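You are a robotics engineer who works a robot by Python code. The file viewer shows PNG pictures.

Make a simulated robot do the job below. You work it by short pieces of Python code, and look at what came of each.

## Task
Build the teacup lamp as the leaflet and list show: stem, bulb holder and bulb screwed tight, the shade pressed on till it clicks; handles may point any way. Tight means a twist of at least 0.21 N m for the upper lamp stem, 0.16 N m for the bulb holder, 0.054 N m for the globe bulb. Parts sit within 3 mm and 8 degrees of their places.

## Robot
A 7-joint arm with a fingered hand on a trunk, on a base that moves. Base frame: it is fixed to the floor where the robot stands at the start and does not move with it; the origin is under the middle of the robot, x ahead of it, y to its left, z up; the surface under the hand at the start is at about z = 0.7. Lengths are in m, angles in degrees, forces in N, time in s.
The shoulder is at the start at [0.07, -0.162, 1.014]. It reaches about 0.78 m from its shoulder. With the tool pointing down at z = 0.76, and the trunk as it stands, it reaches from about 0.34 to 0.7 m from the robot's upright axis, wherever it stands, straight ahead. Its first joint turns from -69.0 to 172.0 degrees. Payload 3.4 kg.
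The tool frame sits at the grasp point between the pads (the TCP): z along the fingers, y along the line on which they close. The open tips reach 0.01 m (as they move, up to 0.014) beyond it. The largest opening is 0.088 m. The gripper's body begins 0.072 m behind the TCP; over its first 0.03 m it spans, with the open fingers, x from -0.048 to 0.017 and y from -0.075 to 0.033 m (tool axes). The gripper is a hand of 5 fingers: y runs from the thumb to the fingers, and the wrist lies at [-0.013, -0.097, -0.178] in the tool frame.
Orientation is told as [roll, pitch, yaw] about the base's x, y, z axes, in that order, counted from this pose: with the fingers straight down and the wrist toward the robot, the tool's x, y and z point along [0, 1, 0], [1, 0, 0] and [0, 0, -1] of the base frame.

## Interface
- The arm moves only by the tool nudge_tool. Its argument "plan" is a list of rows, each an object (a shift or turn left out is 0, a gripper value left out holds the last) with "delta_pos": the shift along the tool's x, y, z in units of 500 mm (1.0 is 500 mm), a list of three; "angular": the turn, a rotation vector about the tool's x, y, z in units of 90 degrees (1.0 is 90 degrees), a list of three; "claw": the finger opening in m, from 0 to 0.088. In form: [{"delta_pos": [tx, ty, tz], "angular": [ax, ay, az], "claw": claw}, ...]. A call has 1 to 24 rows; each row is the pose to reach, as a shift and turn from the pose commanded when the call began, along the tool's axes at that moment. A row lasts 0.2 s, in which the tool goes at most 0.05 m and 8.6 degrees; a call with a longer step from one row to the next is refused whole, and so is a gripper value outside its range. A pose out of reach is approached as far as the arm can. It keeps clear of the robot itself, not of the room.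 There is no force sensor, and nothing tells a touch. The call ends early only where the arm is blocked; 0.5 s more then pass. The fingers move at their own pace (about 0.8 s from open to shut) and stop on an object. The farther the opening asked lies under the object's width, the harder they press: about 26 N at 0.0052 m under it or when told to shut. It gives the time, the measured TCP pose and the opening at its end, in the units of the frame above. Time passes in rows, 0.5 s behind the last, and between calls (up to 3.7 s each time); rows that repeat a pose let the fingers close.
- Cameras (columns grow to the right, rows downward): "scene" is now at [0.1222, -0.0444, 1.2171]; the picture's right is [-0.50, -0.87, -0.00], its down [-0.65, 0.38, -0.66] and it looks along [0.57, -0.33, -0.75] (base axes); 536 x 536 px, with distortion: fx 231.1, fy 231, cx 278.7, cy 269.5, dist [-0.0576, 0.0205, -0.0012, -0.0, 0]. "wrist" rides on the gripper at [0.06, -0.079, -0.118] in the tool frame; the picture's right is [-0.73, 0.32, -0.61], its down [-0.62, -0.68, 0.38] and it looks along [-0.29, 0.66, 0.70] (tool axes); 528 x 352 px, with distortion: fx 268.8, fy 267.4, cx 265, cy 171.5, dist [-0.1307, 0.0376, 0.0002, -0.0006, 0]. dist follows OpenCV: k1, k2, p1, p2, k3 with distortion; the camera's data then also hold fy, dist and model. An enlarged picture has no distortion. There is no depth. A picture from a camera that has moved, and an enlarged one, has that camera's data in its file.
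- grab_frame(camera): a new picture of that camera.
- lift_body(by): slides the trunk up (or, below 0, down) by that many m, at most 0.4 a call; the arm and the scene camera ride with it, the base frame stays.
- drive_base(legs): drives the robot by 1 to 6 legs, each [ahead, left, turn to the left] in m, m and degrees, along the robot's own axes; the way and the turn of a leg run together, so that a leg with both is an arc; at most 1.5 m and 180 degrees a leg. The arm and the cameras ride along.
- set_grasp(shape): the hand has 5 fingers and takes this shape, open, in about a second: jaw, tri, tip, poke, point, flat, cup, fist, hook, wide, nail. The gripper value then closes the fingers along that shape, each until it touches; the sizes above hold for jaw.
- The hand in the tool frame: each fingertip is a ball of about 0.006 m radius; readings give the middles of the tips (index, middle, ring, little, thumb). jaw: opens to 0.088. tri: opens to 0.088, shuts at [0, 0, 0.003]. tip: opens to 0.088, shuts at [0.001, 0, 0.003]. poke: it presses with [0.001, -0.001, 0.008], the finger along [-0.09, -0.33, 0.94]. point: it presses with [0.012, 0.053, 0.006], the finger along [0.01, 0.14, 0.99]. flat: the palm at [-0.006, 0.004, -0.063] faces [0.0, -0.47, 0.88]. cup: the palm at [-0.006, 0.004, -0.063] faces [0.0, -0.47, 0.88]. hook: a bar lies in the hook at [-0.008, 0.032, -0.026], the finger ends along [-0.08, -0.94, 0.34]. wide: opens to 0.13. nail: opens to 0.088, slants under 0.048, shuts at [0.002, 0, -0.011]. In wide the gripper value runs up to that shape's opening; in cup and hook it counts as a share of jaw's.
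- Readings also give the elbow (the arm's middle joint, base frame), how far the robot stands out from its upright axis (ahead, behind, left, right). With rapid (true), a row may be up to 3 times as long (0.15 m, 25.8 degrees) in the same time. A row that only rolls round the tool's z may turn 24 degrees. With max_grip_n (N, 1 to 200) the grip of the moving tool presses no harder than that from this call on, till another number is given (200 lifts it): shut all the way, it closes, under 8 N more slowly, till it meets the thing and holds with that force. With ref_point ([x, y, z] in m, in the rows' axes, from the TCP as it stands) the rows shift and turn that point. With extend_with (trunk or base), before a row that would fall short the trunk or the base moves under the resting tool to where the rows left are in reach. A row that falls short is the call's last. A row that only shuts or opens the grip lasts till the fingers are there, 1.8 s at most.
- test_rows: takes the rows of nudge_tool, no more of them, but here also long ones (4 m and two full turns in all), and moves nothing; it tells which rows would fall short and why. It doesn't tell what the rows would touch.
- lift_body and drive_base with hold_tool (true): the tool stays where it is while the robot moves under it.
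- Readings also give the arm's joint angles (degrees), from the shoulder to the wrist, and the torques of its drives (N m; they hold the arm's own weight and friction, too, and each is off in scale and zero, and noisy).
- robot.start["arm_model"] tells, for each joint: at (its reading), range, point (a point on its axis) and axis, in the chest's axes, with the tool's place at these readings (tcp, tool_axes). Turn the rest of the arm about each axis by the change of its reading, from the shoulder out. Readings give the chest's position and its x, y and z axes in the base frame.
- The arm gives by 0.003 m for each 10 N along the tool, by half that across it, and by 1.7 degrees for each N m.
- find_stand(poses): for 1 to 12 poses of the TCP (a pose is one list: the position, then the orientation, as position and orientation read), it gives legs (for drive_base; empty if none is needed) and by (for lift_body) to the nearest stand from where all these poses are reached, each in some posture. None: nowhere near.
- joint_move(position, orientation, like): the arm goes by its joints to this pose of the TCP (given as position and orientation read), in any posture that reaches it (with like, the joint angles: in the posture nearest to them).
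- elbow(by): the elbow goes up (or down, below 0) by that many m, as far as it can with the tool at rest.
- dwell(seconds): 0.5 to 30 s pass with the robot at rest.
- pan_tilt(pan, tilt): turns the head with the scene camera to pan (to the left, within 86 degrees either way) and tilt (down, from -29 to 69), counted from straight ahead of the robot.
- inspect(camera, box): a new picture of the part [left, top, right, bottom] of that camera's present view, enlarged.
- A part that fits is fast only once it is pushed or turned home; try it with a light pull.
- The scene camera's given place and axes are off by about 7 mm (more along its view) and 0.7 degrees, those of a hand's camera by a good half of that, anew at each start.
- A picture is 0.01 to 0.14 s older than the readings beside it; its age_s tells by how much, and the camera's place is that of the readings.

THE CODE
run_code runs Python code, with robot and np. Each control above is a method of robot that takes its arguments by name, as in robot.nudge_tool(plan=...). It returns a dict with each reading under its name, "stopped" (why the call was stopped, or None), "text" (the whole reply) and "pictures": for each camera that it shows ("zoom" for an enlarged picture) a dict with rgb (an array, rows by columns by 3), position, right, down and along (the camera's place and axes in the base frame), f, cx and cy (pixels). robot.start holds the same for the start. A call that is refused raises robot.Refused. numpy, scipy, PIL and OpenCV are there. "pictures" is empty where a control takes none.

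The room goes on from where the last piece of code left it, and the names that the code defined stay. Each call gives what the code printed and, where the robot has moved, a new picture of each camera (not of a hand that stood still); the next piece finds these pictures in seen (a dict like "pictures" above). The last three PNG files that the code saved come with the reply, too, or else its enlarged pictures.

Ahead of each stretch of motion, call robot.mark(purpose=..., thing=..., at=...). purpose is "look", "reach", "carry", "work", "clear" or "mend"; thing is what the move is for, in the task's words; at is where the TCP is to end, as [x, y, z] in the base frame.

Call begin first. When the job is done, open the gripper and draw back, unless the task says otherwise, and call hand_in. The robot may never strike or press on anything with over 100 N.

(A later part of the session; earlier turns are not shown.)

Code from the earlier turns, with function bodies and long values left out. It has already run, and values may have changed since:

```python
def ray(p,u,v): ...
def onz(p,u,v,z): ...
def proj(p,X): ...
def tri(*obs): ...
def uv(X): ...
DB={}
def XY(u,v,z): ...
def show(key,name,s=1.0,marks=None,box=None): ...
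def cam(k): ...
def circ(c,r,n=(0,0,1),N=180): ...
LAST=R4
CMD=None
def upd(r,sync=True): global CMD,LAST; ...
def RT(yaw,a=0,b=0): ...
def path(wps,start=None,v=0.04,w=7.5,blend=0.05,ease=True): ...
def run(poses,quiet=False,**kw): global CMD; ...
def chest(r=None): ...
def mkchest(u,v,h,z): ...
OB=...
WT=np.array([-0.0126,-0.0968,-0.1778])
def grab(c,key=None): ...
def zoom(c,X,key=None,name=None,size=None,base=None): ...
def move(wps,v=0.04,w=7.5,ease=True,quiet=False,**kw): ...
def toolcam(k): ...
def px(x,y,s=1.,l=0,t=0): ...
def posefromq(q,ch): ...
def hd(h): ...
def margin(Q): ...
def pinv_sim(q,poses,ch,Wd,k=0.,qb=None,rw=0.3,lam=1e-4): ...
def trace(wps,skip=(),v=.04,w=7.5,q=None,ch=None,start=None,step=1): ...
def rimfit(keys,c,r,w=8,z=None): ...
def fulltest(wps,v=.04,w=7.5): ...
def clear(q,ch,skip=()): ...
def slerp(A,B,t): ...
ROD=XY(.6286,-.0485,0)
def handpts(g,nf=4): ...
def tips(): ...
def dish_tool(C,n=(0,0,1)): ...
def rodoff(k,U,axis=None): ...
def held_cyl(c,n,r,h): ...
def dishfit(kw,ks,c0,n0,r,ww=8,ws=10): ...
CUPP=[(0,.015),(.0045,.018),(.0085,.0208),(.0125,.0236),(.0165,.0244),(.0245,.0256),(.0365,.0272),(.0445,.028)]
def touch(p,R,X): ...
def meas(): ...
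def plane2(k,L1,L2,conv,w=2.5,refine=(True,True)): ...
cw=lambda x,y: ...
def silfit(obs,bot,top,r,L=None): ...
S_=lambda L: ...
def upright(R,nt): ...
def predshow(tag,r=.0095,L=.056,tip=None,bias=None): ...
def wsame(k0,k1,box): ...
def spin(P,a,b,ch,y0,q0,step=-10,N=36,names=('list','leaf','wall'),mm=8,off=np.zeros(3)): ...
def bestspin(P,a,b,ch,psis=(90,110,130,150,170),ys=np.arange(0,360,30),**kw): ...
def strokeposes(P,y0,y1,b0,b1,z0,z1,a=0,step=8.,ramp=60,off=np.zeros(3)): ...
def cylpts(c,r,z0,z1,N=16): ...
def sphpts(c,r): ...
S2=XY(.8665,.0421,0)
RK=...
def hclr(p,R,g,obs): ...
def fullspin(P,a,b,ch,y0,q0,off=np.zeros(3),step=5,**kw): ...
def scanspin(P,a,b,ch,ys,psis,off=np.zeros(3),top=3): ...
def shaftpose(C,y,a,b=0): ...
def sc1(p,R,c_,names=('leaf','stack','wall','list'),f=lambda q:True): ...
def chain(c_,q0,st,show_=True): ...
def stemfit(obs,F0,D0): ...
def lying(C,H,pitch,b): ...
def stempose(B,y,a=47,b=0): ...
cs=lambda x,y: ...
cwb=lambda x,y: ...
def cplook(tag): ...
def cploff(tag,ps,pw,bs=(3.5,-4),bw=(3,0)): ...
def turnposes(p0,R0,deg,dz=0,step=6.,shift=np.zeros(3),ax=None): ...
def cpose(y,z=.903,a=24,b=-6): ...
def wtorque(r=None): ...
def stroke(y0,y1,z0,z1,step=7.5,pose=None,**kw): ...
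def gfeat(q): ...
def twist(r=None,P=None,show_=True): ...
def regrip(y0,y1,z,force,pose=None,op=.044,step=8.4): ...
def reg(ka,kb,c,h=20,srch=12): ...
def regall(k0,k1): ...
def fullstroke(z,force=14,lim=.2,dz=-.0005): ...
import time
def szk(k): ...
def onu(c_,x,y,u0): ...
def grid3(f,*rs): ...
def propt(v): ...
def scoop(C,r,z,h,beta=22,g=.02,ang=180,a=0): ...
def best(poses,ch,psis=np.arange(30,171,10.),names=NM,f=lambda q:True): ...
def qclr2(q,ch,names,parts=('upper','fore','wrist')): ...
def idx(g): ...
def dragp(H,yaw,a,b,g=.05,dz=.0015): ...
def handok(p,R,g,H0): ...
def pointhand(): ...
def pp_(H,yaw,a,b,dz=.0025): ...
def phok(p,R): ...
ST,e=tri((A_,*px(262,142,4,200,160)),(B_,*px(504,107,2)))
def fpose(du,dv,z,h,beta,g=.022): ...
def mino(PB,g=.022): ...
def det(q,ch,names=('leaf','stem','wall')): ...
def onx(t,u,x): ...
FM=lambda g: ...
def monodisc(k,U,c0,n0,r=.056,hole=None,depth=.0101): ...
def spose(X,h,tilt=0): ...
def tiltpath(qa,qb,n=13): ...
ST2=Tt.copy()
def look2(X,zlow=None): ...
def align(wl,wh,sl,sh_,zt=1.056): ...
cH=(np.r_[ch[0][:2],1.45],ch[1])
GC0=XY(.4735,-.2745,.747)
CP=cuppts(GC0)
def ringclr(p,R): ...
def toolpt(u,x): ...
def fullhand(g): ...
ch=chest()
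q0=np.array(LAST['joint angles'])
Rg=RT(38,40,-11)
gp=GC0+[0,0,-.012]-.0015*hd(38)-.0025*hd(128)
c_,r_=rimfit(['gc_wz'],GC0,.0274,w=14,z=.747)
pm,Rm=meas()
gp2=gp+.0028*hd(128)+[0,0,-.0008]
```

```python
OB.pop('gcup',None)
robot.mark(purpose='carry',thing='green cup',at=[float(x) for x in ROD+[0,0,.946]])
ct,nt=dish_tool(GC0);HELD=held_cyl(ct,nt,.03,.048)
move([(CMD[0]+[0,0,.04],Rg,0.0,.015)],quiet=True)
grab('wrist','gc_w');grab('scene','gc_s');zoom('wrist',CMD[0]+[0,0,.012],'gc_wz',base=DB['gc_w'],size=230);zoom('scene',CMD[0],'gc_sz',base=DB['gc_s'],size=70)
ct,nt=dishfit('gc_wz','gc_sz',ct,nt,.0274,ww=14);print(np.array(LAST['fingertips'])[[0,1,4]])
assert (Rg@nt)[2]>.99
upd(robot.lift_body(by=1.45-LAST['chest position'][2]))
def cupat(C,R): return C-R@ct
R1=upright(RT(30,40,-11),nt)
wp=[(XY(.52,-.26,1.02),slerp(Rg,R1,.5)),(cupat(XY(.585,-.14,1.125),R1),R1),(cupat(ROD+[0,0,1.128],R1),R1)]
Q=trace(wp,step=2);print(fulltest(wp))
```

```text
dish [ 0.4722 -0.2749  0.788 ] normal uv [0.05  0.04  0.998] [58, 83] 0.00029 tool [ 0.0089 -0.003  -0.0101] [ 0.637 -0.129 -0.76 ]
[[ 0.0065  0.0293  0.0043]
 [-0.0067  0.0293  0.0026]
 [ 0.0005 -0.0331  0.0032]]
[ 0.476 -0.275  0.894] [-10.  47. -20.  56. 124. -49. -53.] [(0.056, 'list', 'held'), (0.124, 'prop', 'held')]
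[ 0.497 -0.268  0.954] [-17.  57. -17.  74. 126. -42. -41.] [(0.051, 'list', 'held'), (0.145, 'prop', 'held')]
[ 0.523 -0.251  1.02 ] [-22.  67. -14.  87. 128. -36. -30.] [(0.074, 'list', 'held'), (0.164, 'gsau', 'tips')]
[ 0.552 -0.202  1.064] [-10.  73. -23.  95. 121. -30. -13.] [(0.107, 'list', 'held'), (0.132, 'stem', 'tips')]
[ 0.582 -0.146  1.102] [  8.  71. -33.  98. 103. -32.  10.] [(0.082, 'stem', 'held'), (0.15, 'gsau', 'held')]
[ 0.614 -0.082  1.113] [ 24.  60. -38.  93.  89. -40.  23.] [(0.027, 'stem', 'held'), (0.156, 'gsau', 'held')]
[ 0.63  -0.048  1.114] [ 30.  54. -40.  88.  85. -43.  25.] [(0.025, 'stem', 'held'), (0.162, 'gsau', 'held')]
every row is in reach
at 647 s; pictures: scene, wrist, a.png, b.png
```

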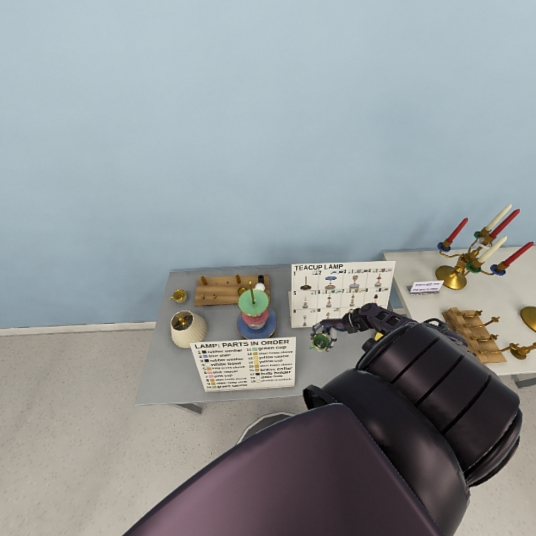

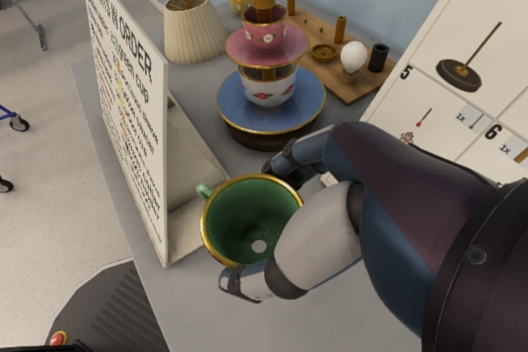

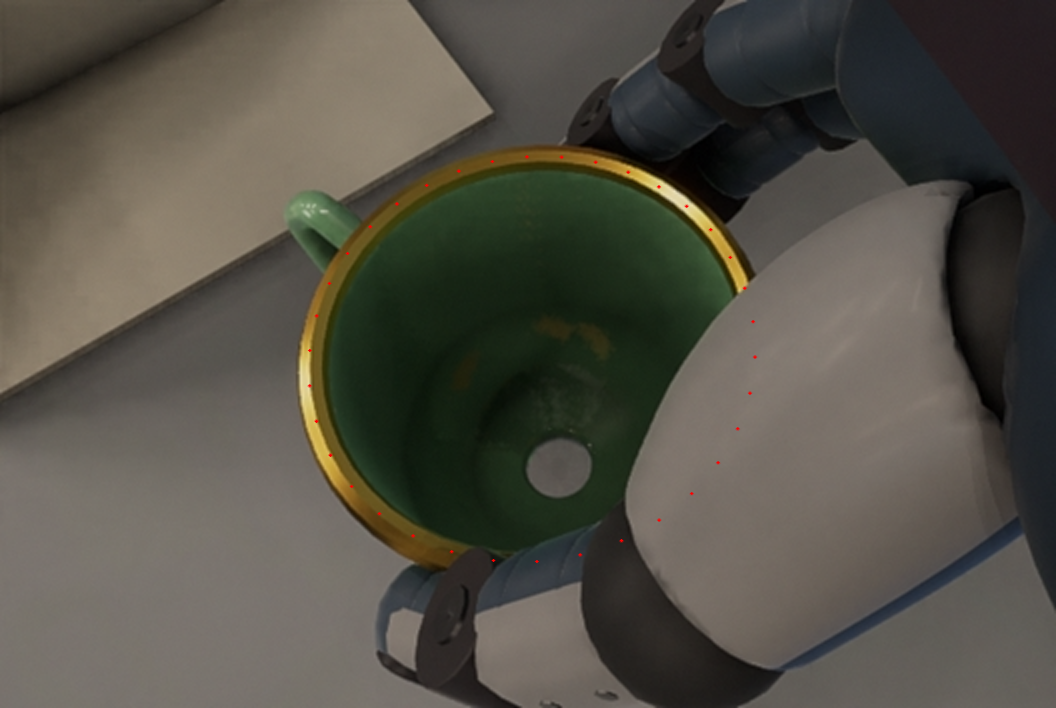

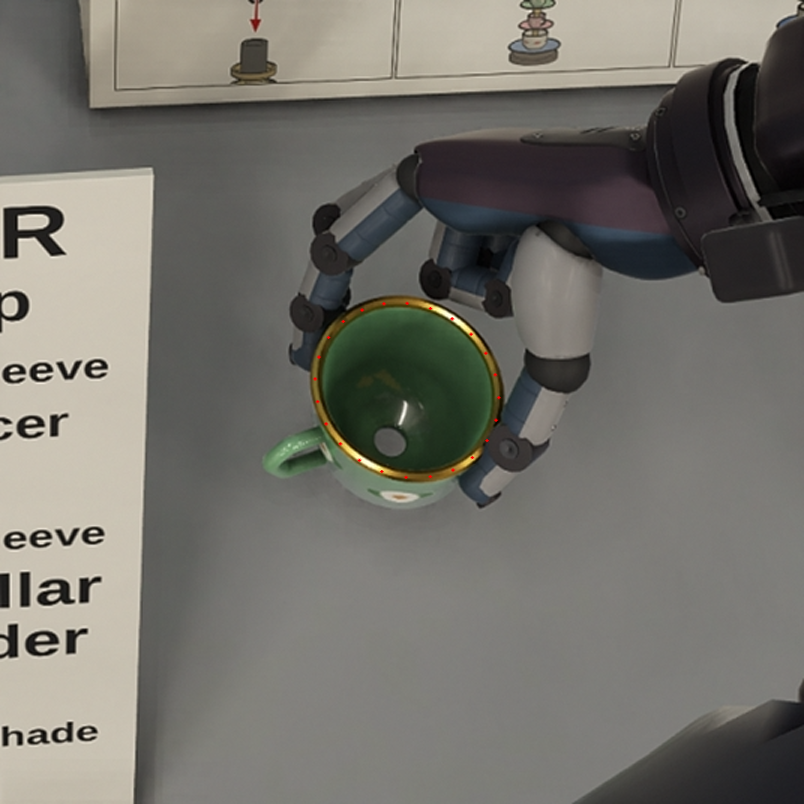

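```python
Hh,e=tri((cam('gc_wz'),*cw(559,467)),(cam('gc_sz'),*px(390,441,1.5)));Cc=XY(.4722,-.2749,.788)
print(uv(Hh),e);ax=Cc-Hh;print('axis',uv(ax/np.linalg.norm(ax)),np.linalg.norm(ax))
tc=toolcam('gc_wz');o,d=ray(tc,*cw(559,467));d=d/np.linalg.norm(d)
ts=np.linspace(.1,.25,1500);P_=o+ts[:,None]*d;ht=P_[np.abs((ct-P_)@nt-.0455).argmin()];n2=(ct-ht)/np.linalg.norm(ct-ht);print(ht,uv(Rg@n2))
nt=n2;R1=upright(RT(30,40,-11),nt) if (RT(30,40,-11)@nt)[2]<.99999 else RT(30,40,-11)
wp=[(XY(.52,-.26,1.02),slerp(Rg,R1,.5),0.0),(cupat(XY(.585,-.14,1.125),R1),R1,0.0),(cupat(ST*[1,1,0]+[0,0,1.122],R1),R1,0.0)]
move(wp,v=.035)
pm,Rm=meas()
grab('wrist','r_w');grab('scene','r_s');zoom('wrist',pm+Rm@ht,'rh',base=DB['r_w'],size=88);zoom('wrist',pm+Rm@ct,'r_wz',base=DB['r_w'],size=230);zoom('scene',ROD+[0,0,1.04],'r_sz',base=DB['r_s'],size=89)
show('rh','a.png',1.5,marks=proj(toolcam('rh'),ht));show('r_wz','b.png',1.5);show('r_sz','c.png',1.8,marks=proj(cam('r_sz'),np.array([pm+Rm@ht,pm+Rm@ct,ST])))
```

```text
[ 0.4713 -0.2765  0.7433] [0.0004, 0.0004]
axis [0.0204 0.0351 0.9992] 0.04472140506932998
[-0.0199  0.0033  0.0245] [0.0434 0.0289 0.9986]
t 650.1 stop None pos [ 0.5798 -0.253   1.108 ] uv [ 0.6308 -0.0471  1.108 ] ori [40.1, 8.0, 10.7] grip 0.0498 tri
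  q [29.3, 53.3, -39.6, 87.6, 83.9, -44.0, 25.4] tq [9.35, 7.66, 4.35, 2.3, 0.25, 0.49, 0.03] elbow uv [ 0.4417 -0.3768  1.2889] base [0.0309, -0.1444, 11.3] chest z 1.4514
  meas-cmd mm [ 2.2  0.8 -0.3] deg [ 0.33  0.04 -0.01]
at 650 s; pictures: scene, wrist, a.png, b.png, c.png
```

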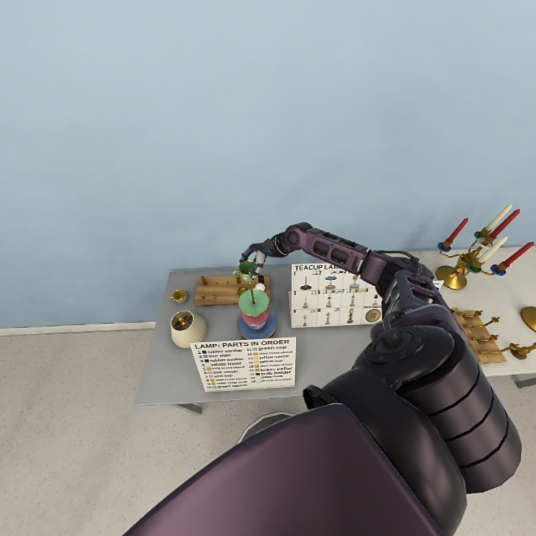

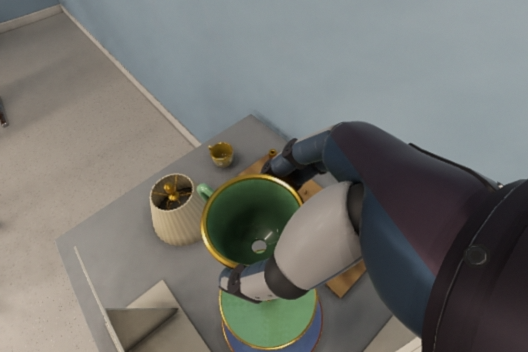

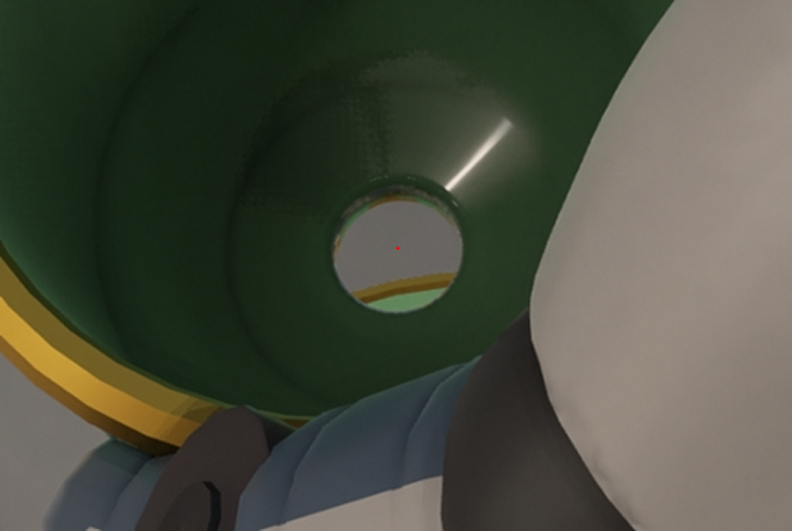

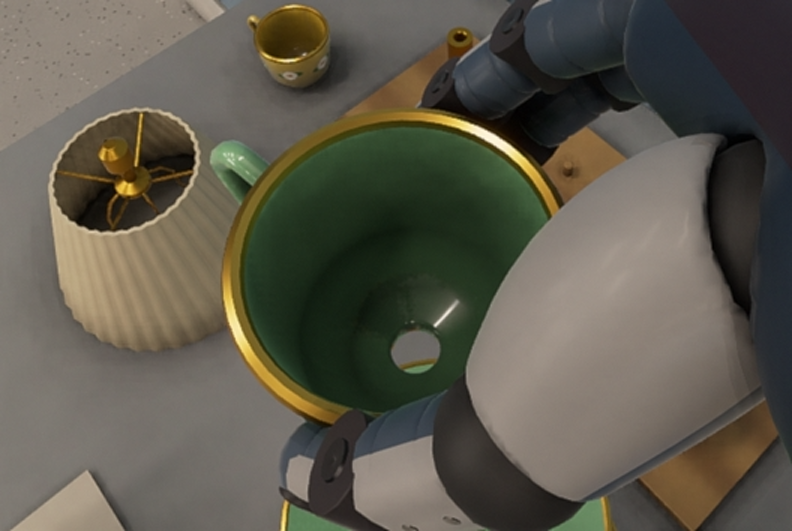

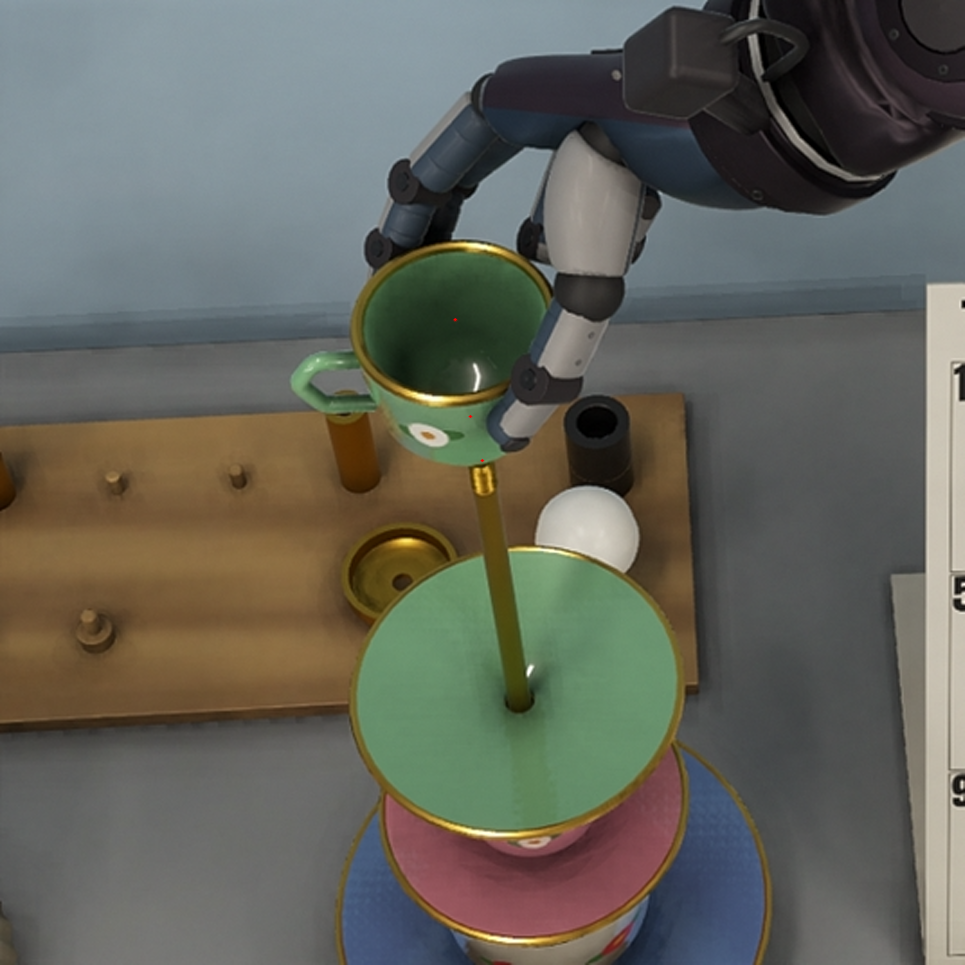

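```python
h=pm+Rm@ht;print('hole-ST2',uv(h-ST2)*1000,'hole-ST',uv(h-ST)*1000)
# the scene view: rim centre against the stem's line
cs_,r_=rimfit(['r_sz'],pm+Rm@ct,.0274,w=8,z=(pm+Rm@ct)[2])
os_=rodoff('r_sz',[px(484,480,1.8),px(517,690,1.8)],ST)[0];oc=rodoff('r_sz',[proj(cam('r_sz'),cs_)],ST);print(os_,oc)
tgt=ST2*[1,1,0]+[0,0,1.0563+.004+.003]
d=tgt-h;print(uv(d)*1000)
move([(CMD[0]+d*[1,1,.4],CMD[1],0.0,.006),(CMD[0]+d,CMD[1],0.0,.005)])
def cuplook():
    pm,Rm=meas();print('hole-ST2',uv(pm+Rm@ht-ST2)*1000)
    grab('wrist','r_w');grab('scene','r_s');zoom('wrist',pm+Rm@ht,'rh',base=DB['r_w'],size=88);zoom('scene',ROD+[0,0,1.04],'r_sz',base=DB['r_s'],size=89)
    show('rh','a.png',4,box=(200,110,330,240),marks=np.vstack([proj(toolcam('rh'),ht),proj(cam('rh'),circ(np.r_[ST2[:2],1.0563],.003,N=12))]));show('r_sz','c.png',1.8,marks=proj(cam('r_sz'),np.array([pm+Rm@ht,pm+Rm@ct,ST])))
cuplook()
```

```text
hole-ST2 [ 0.7745  0.9543 21.238 ] hole-ST [ 1.7827  1.6285 19.9806]
{'r_sz': 58} [ 0.6289 -0.0472  1.1217] 0.0272 0.00028
[[ 1.0459 -0.3289]
 [ 0.9198 -0.7851]] (array([[ 1.1234, -1.4635]]), array([-0.1914, -0.9815,  0.    ]))
[ -0.7745  -0.9543 -12.9358]
t 651.5 stop None pos [ 0.5784 -0.2544  1.0961] uv [ 0.63   -0.0489  1.0961] ori [39.9, 8.0, 10.6] grip 0.0498 tri
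  q [28.2, 52.4, -39.6, 85.9, 84.4, -42.9, 23.2] tq [8.94, 6.9, 4.25, 2.17, 0.26, 0.42, 0.05] elbow uv [ 0.4366 -0.3716  1.2838] base [0.0309, -0.1444, 11.3] chest z 1.4514
  meas-cmd mm [1.9 0.  0.8] deg [ 0.13  0.01 -0.08]
hole-ST2 [-0.0295 -0.9233  9.3363]
at 652 s; pictures: scene, wrist, a.png, c.png
```

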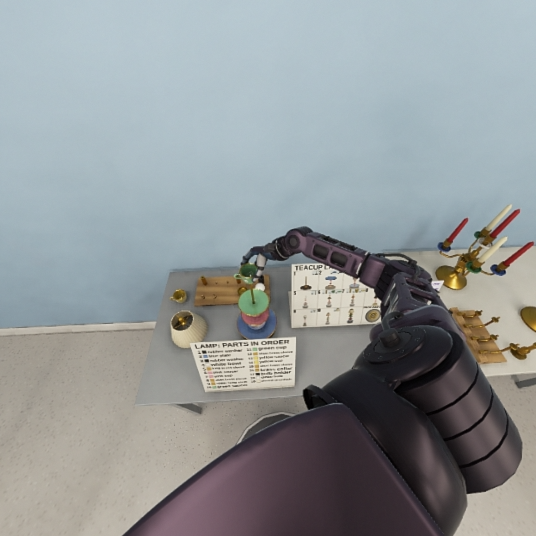

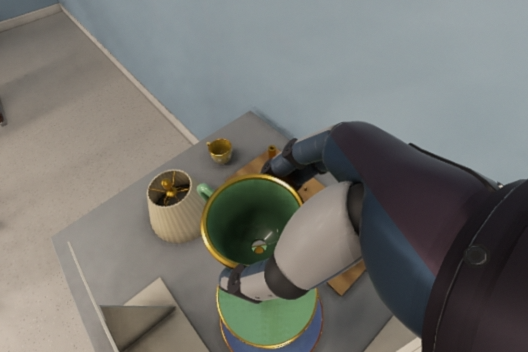

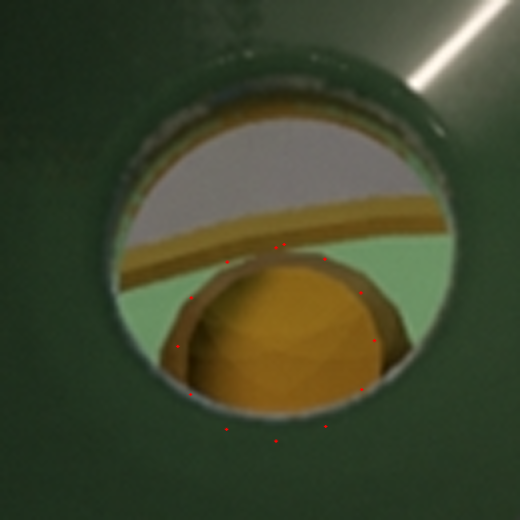

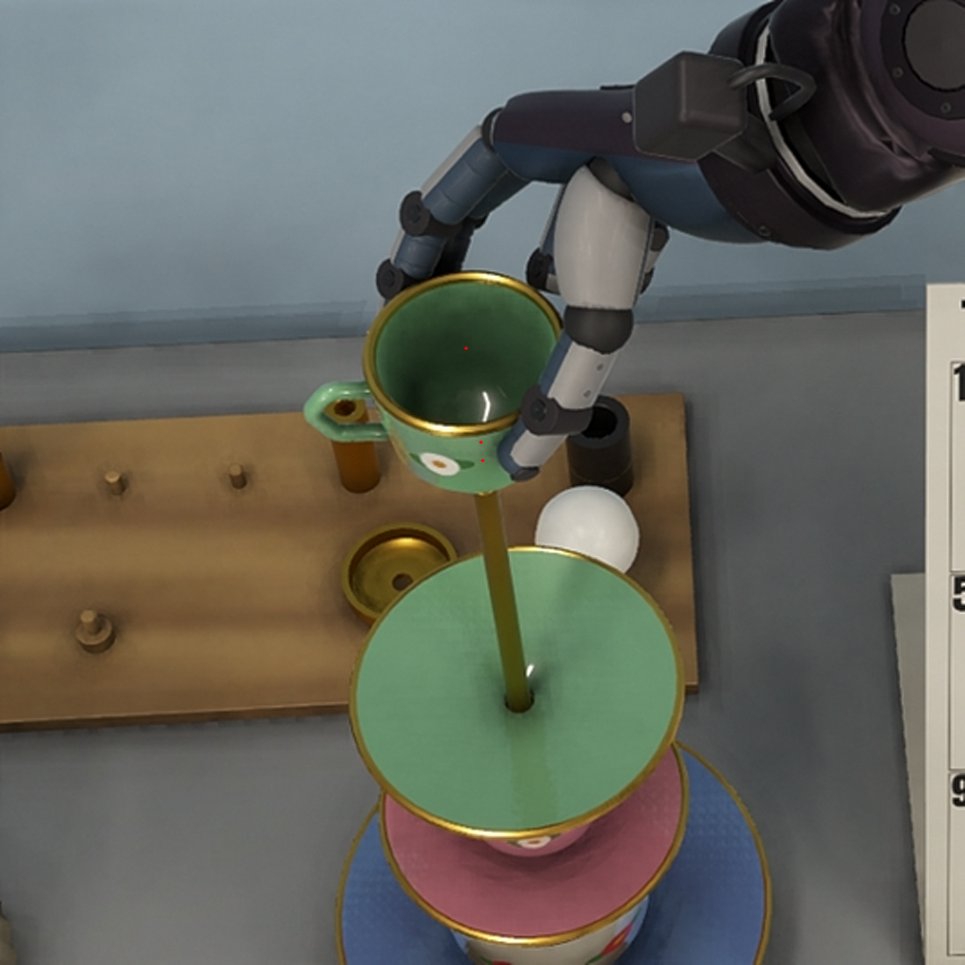

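```python
pm,Rm=meas();Tw=onz(cam('rh'),*px(285,360,4,200,110),1.0563);d=(Tw-(pm+Rm@ht))*[1,1,0];print('shift',uv(d)*1000)
assert np.linalg.norm(d)<.002
move([(CMD[0]+d+[0,0,-.003],CMD[1],0.0,.004),(CMD[0]+d+[0,0,-.022],CMD[1],0.0,.005)])
cuplook();print(np.array(LAST['fingertips'])[[0,1,4]])
show('rh','a.png',1.8,marks=proj(toolcam('rh'),circ(ht,.0053,nt,N=12)))
ch=chest();q0=np.array(LAST['joint angles']);c2=(ch[0]-[0,0,.13],ch[1])
print(sorted((float(x[0]),k,x[1]) for k,x in clear(q0,c2,('stem',)).items())[:5],hclr(*posefromq(q0,c2),.05,{'stem':OB['stem'],'gsau':OB['gsau'],'list':OB['list']}))
```

```text
shift [-0.1028  0.3314 -0.    ]
t 654.1 stop None pos [ 0.5772 -0.2547  1.0728] uv [ 0.6289 -0.0496  1.0728] ori [39.9, 8.0, 10.6] grip 0.0498 tri
  q [27.0, 50.2, -39.7, 82.4, 85.2, -41.3, 19.3] tq [8.03, 6.94, 4.21, 2.79, 0.3, 0.57, 0.01] elbow uv [ 0.4362 -0.3654  1.2729] base [0.0309, -0.1444, 11.3] chest z 1.4514
  meas-cmd mm [ 0.7 -0.6 -0.5] deg [ 0.13  0.01 -0.08]
hole-ST2 [ -1.0629  -1.603  -13.9637]
[[ 0.0065  0.0293  0.0043]
 [-0.0067  0.0293  0.0026]
 [ 0.0005 -0.0331  0.0032]]
[(0.012, 'lamp', 'held'), (0.012, 'stack', 'held'), (0.015, 'gsau', 'tips'), (0.035, 'pcup', 'held'), (0.078, 'psau', 'held')] {'stem': 0.017869286919077118, 'gsau': 0.01480584955469145, 'list': 0.11556020969357293, 'wall': 0.27257218241521375, 'floor': 0.21695547574206353}
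at 654 s; pictures: scene, wrist, c.png, a.png
```

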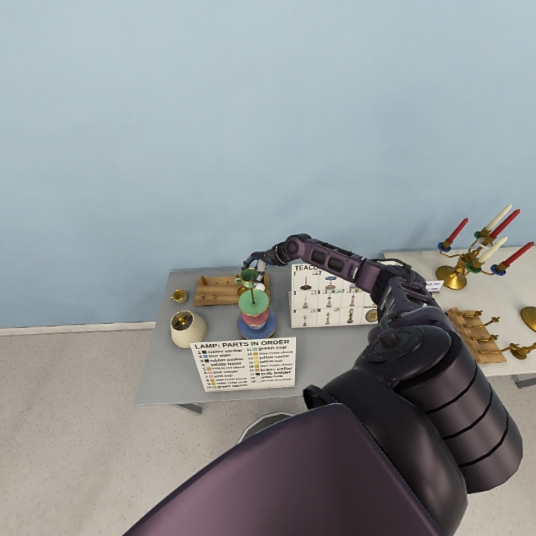

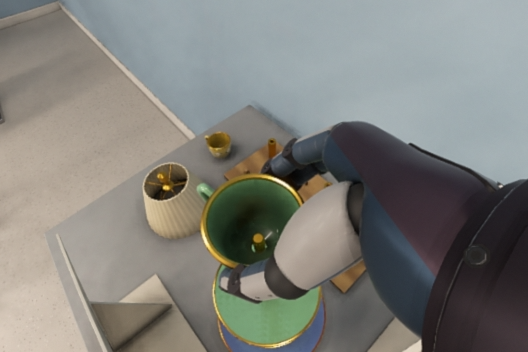

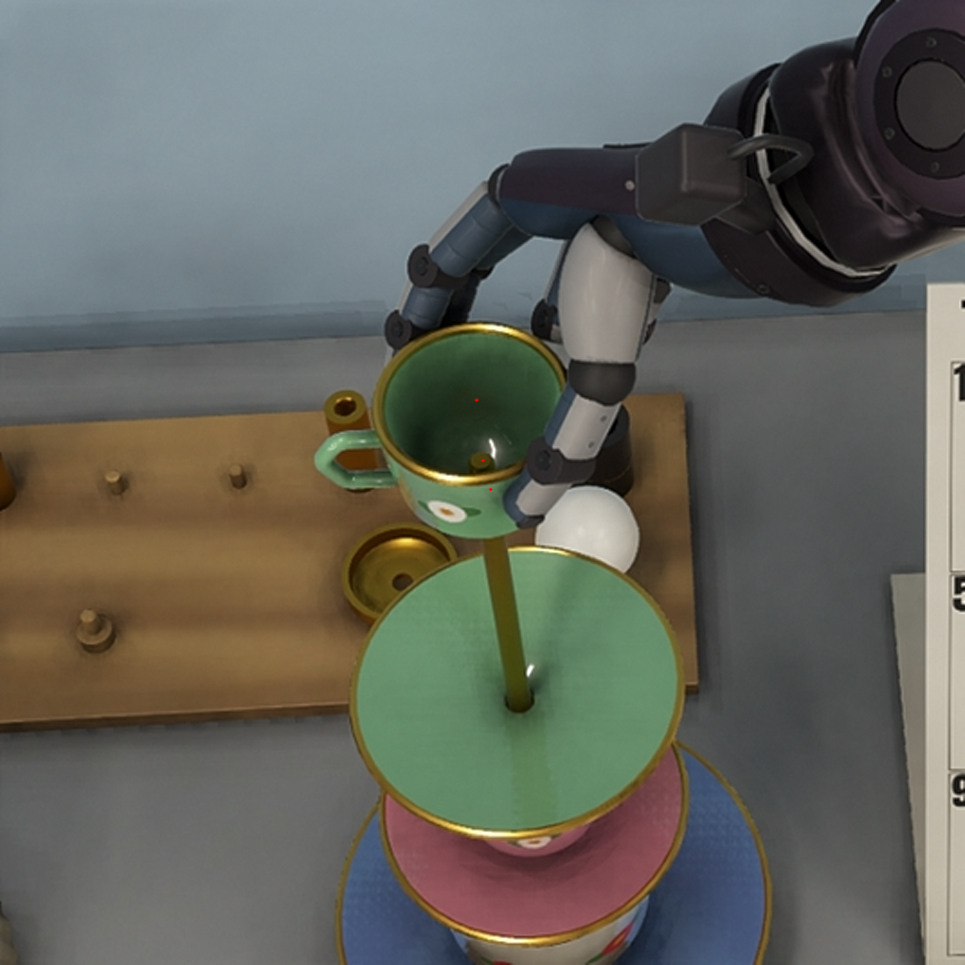

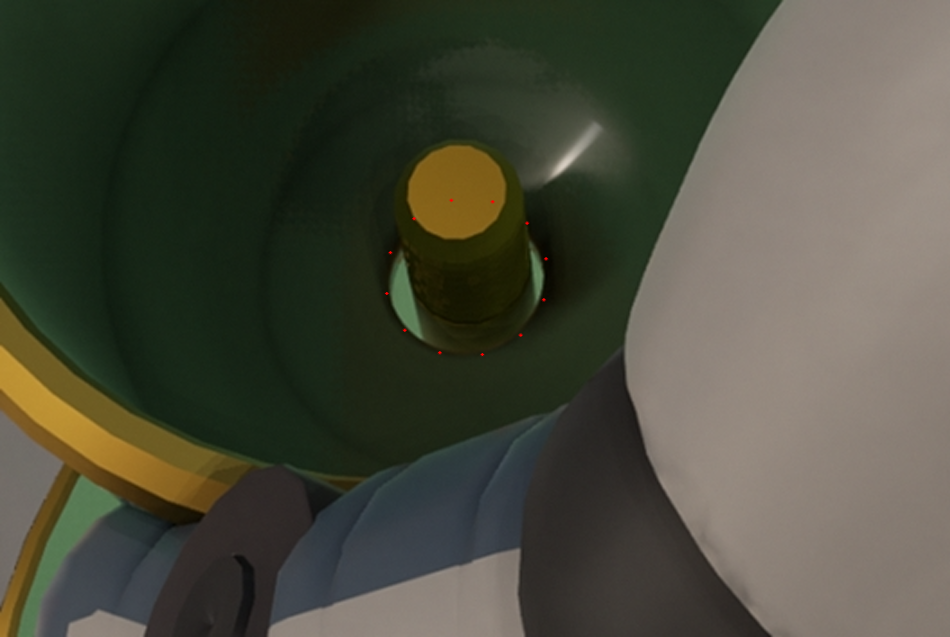

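```python
pm,Rm=meas();zr=(pm+Rm@ct)[2];print('rim z',zr)
dz=.9585+.004-zr
wd=[(CMD[0]+XY(.0006,.0008,dz+.02),CMD[1],0.0,.022),(CMD[0]+XY(.0006,.0008,dz),CMD[1],0.0,.01)]
Q=trace(wd,skip=('stem','lamp','stack'),step=3)
move(wd)
pm,Rm=meas();print('rim z',(pm+Rm@ct)[2],'hole-ST2',uv(pm+Rm@ht-ST2)*1000,np.array(LAST['fingertips'])[[0,1,4]])
grab('wrist','r_w');grab('scene','r_s');zoom('wrist',pm+Rm@ct,'r_wz',base=DB['r_w'],size=230);zoom('scene',ROD+[0,0,.96],'r_sz',base=DB['r_s'],size=89)
_=dishfit('r_wz','r_sz',ct,nt,.0274,ww=14)
```

```text
rim z 1.0865476515068917
[ 0.628 -0.049  1.031] [ 26.  46. -40.  74.  89. -39.  10.] [(0.083, 'gsau', 'held'), (0.121, 'pcup', 'held')]
[ 0.629 -0.048  0.971] [ 25.  37. -37.  57.  95. -39.  -8.] [(0.029, 'gsau', 'held'), (0.062, 'pcup', 'held')]
[ 0.629 -0.048  0.949] [ 26.  33. -36.  49.  98. -40. -16.] [(0.019, 'gsau', 'held'), (0.04, 'pcup', 'held')]
t 656.1 stop None pos [ 0.5767 -0.2525  0.9479] uv [ 0.6277 -0.0477  0.9479] ori [40.1, 8.0, 10.6] grip 0.0499 tri
  q [26.1, 33.3, -36.2, 50.2, 98.1, -39.1, -15.3] tq [9.29, 5.19, 2.67, 2.62, 0.54, 0.14, -0.05] elbow uv [ 0.4195 -0.2982  1.2183] base [0.0309, -0.1444, 11.3] chest z 1.4516
  meas-cmd mm [-0.7  1.  -1.4] deg [ 0.33  0.04 -0.11]
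rim z 0.9616487680488243 hole-ST2 [  -2.3167    0.4038 -138.862 ] [[ 0.0079  0.0294  0.0031]
 [-0.0067  0.0293  0.0026]
 [ 0.0005 -0.0331  0.0032]]
dish [ 0.6262 -0.0474  0.9648] normal uv [ 0.016 -0.006  1.   ] [50, 66] 0.00034 tool [ 0.0115 -0.0035 -0.0121] [ 0.629 -0.128 -0.767]
at 656 s; pictures: scene, wrist, a.png, b.png
```

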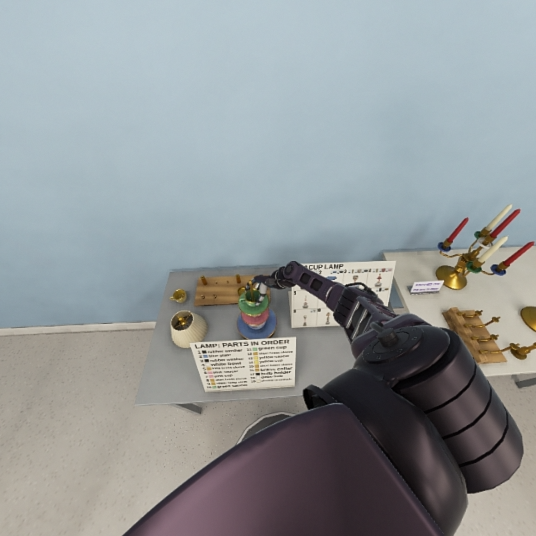

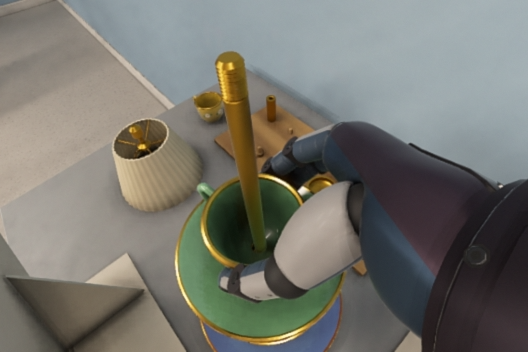

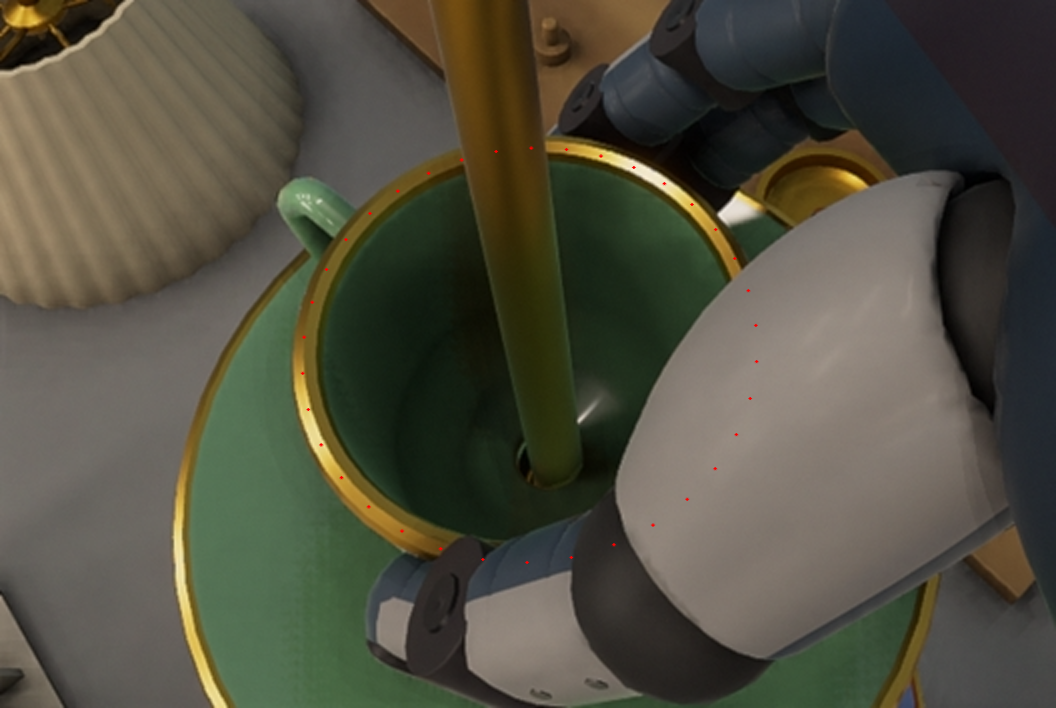

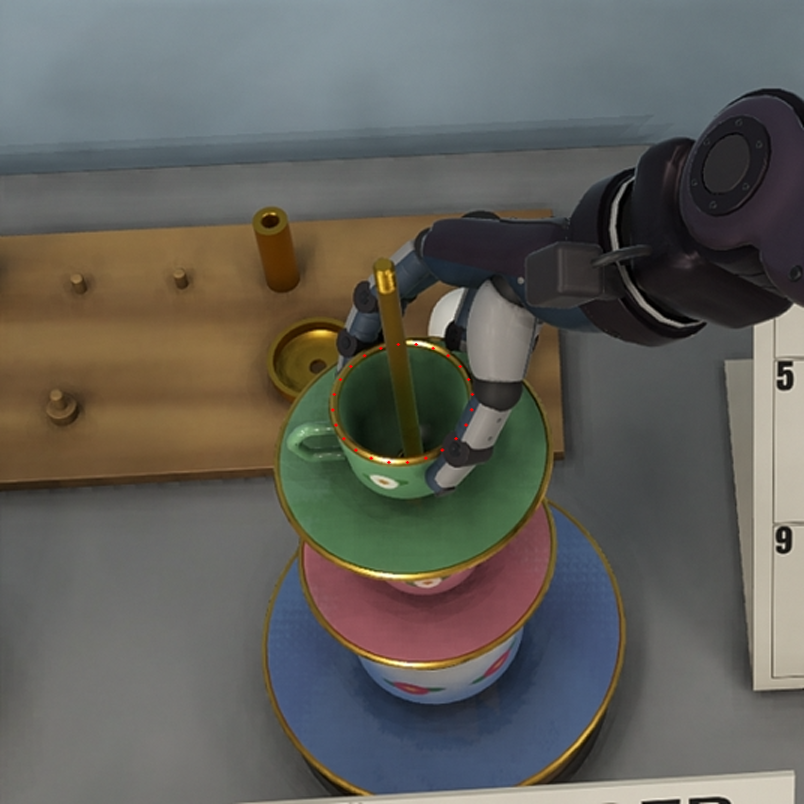

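```python
move([(CMD[0]+XY(.0012,-.0005,-.0038),CMD[1],0.0,.003)]);print(np.array(LAST['fingertips'])[[0,1,4]])
HELD=None
OB['gcup']=np.vstack([circ(ROD+[0,0,.959],.029,N=32),circ(ROD+[0,0,.94],.026,N=24),[ROD+r*hd(103)+[0,0,z] for r in (.035,.044) for z in (.935,.945,.953)]])
OB['stack']=np.vstack([OB['stack'],OB['gcup']]);RK['stack']=OB['stack']
wr=[(CMD[0]-.012*hd(120)+[0,0,.022],CMD[1],.076,.015),(CMD[0]-.055*hd(120)+[0,0,.06],CMD[1],.076,.03)]
print([round(hclr(p,R,.076,{'s':OB['stem'],'c':OB['gcup']})['s'],3) for p,R,_ in path(wr)])
robot.mark(purpose='clear',thing='green cup',at=[float(x) for x in wr[-1][0]])
run([(CMD[0],CMD[1],.076)],max_grip_n=200,quiet=True)
move(wr)
grab('wrist','r_w');grab('scene','r_s');zoom('wrist',ROD+[0,0,.95],'r_wz',base=DB['r_w'],size=230);zoom('scene',ROD+[0,0,.96],'r_sz',base=DB['r_s'],size=89)
_=dishfit('r_wz','r_sz',*dish_tool(ROD+[0,0,.959]),.0274,ww=14)
```

```text
t 657.4 stop None pos [ 0.5782 -0.2522  0.9459] uv [ 0.6291 -0.0469  0.9459] ori [39.9, 7.9, 10.6] grip 0.0498 tri
  q [26.4, 32.6, -35.7, 48.5, 98.7, -39.4, -17.1] tq [7.46, 6.18, 2.21, 2.25, 0.06, 0.22, -0.06] elbow uv [ 0.4171 -0.2964  1.2184] base [0.0309, -0.1444, 11.3] chest z 1.4516
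  meas-cmd mm [-0.1  2.2  0.4] deg [ 0.15 -0.09 -0.08]
[[ 0.0079  0.0294  0.0031]
 [-0.0067  0.0293  0.0026]
 [ 0.0015 -0.0329  0.0028]]
[0.028, 0.031, 0.034, 0.041, 0.05, 0.054]
t 660.4 stop None pos [ 0.5898 -0.308   1.0033] uv [ 0.6585 -0.0958  1.0033] ori [39.9, 8.0, 10.6] grip 0.0772 tri
  q [26.4, 42.5, -33.6, 57.2, 99.3, -45.4, -11.0] tq [8.94, 7.79, 3.32, 2.27, 0.57, 0.08, -0.07] elbow uv [ 0.4306 -0.3366  1.2462] base [0.0309, -0.1444, 11.3] chest z 1.4516
  meas-cmd mm [ 1.3  0.4 -2.2] deg [ 0.13  0.01 -0.08]
dish [ 0.6268 -0.0489  0.9616] normal uv [0.013 0.007 1.   ] [74, 71] 0.0005 tool [0.0164 0.0018 0.0683] [ 0.636 -0.125 -0.762]
at 660 s; pictures: scene, wrist, a.png, b.png
```

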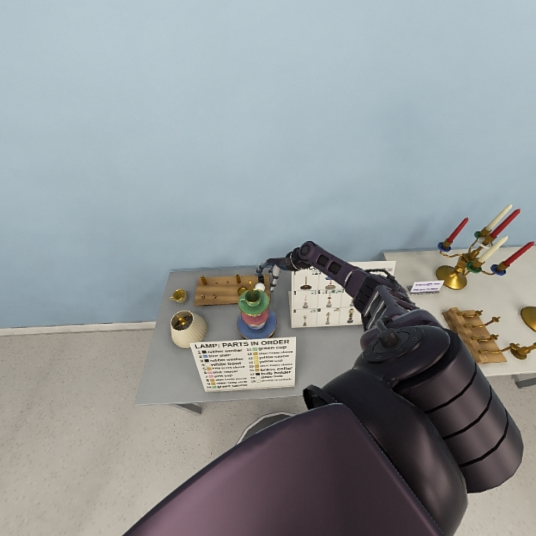

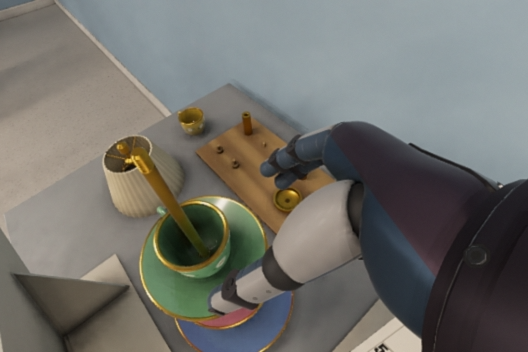

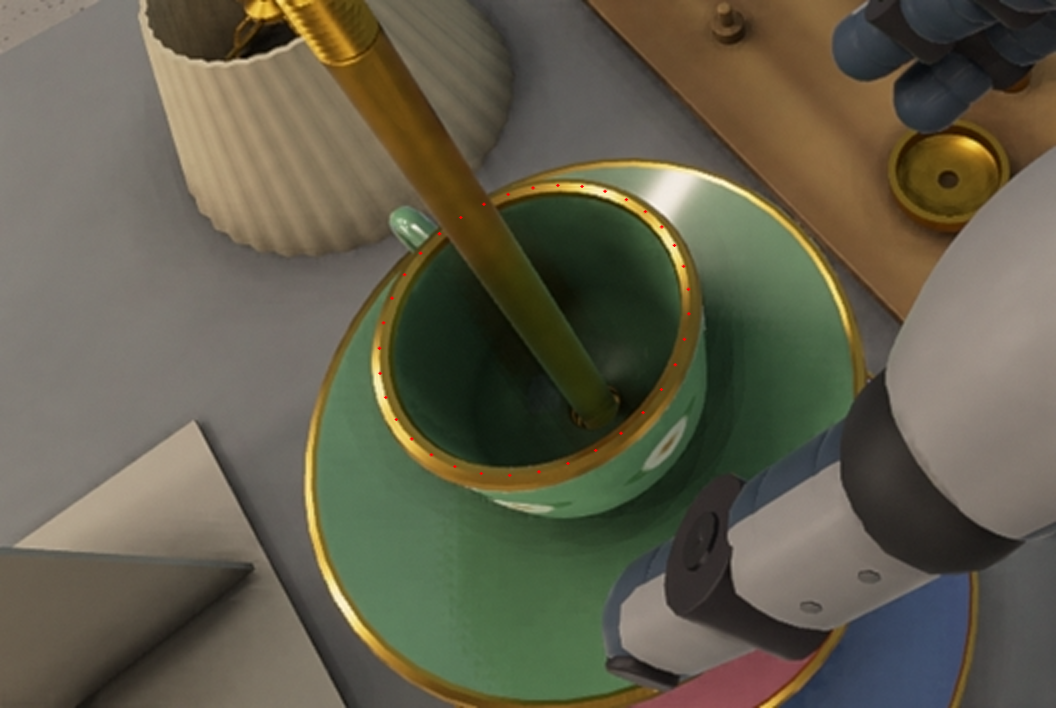

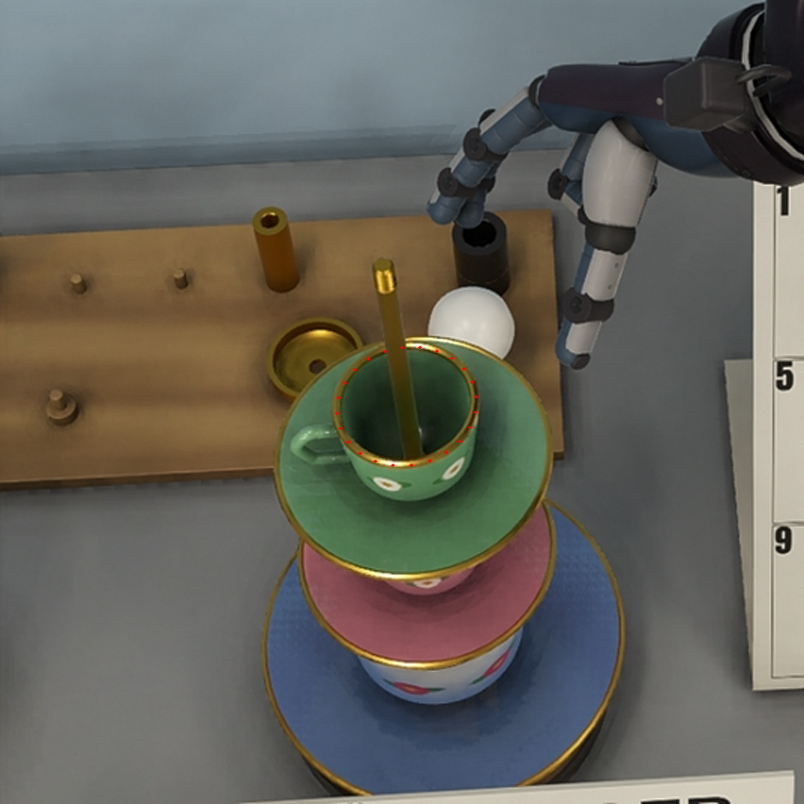

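```python
print(uv(S2))
NM2=('leaf','list','stack','stem','wall')
res=[];t0=time.time()
for u,v,h in ((.30,-.11,37),(.24,-.08,45),(.20,-.05,40),(.24,-.02,30),(.2,.03,35),(.27,-.03,45),(.16,-.05,45)):
  for zt in (1.2,1.26,1.32):
    c_=mkchest(u,v,h,zt);c_H=mkchest(u,v,h,1.45)
    for y0 in (10,35,60):
        r0=best([(S2*[1,1,0]+[0,0,z],RT(y0,26,-4)) for z in (.7575,.80)],c_,psis=(80,100,120,140),names=NM2,f=lambda q:q[4]>0 and q[5]<0)
        if r0[0]<12: continue
        r1=max((best([(ROD+[0,0,z],RT(y1,26,-4)) for z in (1.115,.963)],c_H,psis=(r0[1]-20,r0[1],r0[1]+15),names=('leaf','list'),f=lambda q:q[4]>0 and q[5]<0),y1) for y1 in (20,45,70,95))
        res.append((min(r0[0],r1[0][0]),u,v,h,zt,y0,r0,r1))
print(time.time()-t0)
for r in sorted(res,key=lambda x:-x[0])[:10]: print(r)
```

```text
[0.8665 0.0421 0.    ]
1.3544068336486816
(np.float64(28.5), 0.24, -0.08, 45, 1.26, 10, (np.float64(28.5), 120, np.float64(0.047), [[49.0, 50.0, -100.0, 57.0, 8.0, -7.0, 132.0], [57.0, 57.0, -104.0, 69.0, 18.0, -13.0, 124.0]]), ((np.float64(28.9), 100, np.float64(0.123), [[-11.0, 79.0, -17.0, 112.0, 111.0, -52.0, -36.0], [7.0, 61.0, -45.0, 85.0, 110.0, -48.0, -56.0]]), 95))
(np.float64(26.6), 0.24, -0.02, 30, 1.26, 10, (np.float64(26.6), 120, np.float64(0.044), [[57.0, 38.0, -110.0, 49.0, 82.0, -2.0, 56.0], [64.0, 44.0, -113.0, 63.0, 38.0, -7.0, 102.0]]), ((np.float64(27.7), 100, np.float64(0.118), [[7.0, 79.0, -36.0, 116.0, 103.0, -42.0, -17.0], [12.0, 61.0, -53.0, 89.0, 107.0, -36.0, -41.0]]), 70))
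(np.float64(25.3), 0.2, -0.05, 40, 1.2, 10, (np.float64(25.3), 120, np.float64(0.042), [[62.0, 52.0, -107.0, 57.0, 79.0, -7.0, 63.0], [71.0, 57.0, -113.0, 67.0, 65.0, -11.0, 78.0]]), ((np.float64(33.1), 100, np.float64(0.118), [[-26.0, 78.0, -2.0, 111.0, 107.0, -43.0, -21.0], [1.0, 61.0, -39.0, 84.0, 112.0, -37.0, -45.0]]), 70))
(np.float64(24.0), 0.24, -0.02, 30, 1.2, 10, (np.float64(24.0), 120, np.float64(0.04), [[67.0, 46.0, -115.0, 67.0, 38.0, -9.0, 103.0], [75.0, 50.0, -119.0, 76.0, 42.0, -14.0, 102.0]]), ((np.float64(27.7), 100, np.float64(0.118), [[7.0, 79.0, -36.0, 116.0, 103.0, -42.0, -17.0], [12.0, 61.0, -53.0, 89.0, 107.0, -36.0, -41.0]]), 70))
(np.float64(22.6), 0.3, -0.11, 37, 1.32, 10, (np.float64(24.6), 100, np.float64(0.041), [[41.0, 32.0, -88.0, 46.0, 7.0, -11.0, 119.0], [44.0, 40.0, -89.0, 63.0, 13.0, -20.0, 115.0]]), ((np.float64(22.6), 100, np.float64(0.122), [[49.0, 73.0, -82.0, 121.0, 99.0, -42.0, -17.0], [29.0, 56.0, -76.0, 94.0, 102.0, -36.0, -40.0]]), 95))
(np.float64(21.5), 0.2, 0.03, 35, 1.2, 10, (np.float64(21.5), 120, np.float64(0.036), [[60.0, 54.0, -104.0, 56.0, 127.0, -8.0, 8.0], [69.0, 60.0, -110.0, 66.0, 100.0, -9.0, 38.0]]), ((np.float64(26.4), 100, np.float64(0.118), [[-40.0, 76.0, 14.0, 106.0, 114.0, -51.0, -35.0], [-5.0, 61.0, -30.0, 79.0, 116.0, -47.0, -56.0]]), 70))
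(np.float64(21.3), 0.3, -0.11, 37, 1.26, 10, (np.float64(21.3), 120, np.float64(0.036), [[59.0, 40.0, -115.0, 68.0, 1.0, -21.0, 146.0], [66.0, 45.0, -118.0, 79.0, 8.0, -25.0, 141.0]]), ((np.float64(22.6), 100, np.float64(0.122), [[49.0, 73.0, -82.0, 121.0, 99.0, -42.0, -17.0], [29.0, 56.0, -76.0, 94.0, 102.0, -36.0, -40.0]]), 95))
(np.float64(21.1), 0.24, -0.08, 45, 1.26, 35, (np.float64(21.1), 100, np.float64(0.042), [[42.0, 42.0, -73.0, 31.0, 143.0, -30.0, -41.0], [42.0, 52.0, -72.0, 50.0, 125.0, -25.0, -20.0]]), ((np.float64(31.8), 115, np.float64(0.123), [[73.0, 86.0, -110.0, 112.0, 124.0, -40.0, -44.0], [25.0, 66.0, -73.0, 85.0, 126.0, -38.0, -63.0]]), 95))
(np.float64(19.5), 0.24, -0.08, 45, 1.2, 10, (np.float64(19.5), 120, np.float64(0.033), [[60.0, 59.0, -107.0, 73.0, 21.0, -15.0, 122.0], [70.0, 64.0, -113.0, 82.0, 28.0, -18.0, 117.0]]), ((np.float64(28.9), 100, np.float64(0.123), [[-11.0, 79.0, -17.0, 112.0, 111.0, -52.0, -36.0], [7.0, 61.0, -45.0, 85.0, 110.0, -48.0, -56.0]]), 95))
(np.float64(17.6), 0.2, -0.05, 40, 1.2, 35, (np.float64(17.6), 80, np.float64(0.029), [[48.0, 40.0, -57.0, 26.0, 118.0, -43.0, -33.0], [46.0, 48.0, -54.0, 45.0, 106.0, -42.0, -15.0]]), ((np.float64(33.1), 95, np.float64(0.118), [[-26.0, 74.0, 2.0, 111.0, 104.0, -47.0, -19.0], [-2.0, 59.0, -32.0, 84.0, 107.0, -41.0, -43.0]]), 70))
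at 660 s; pictures: none, as the robot has not moved
```

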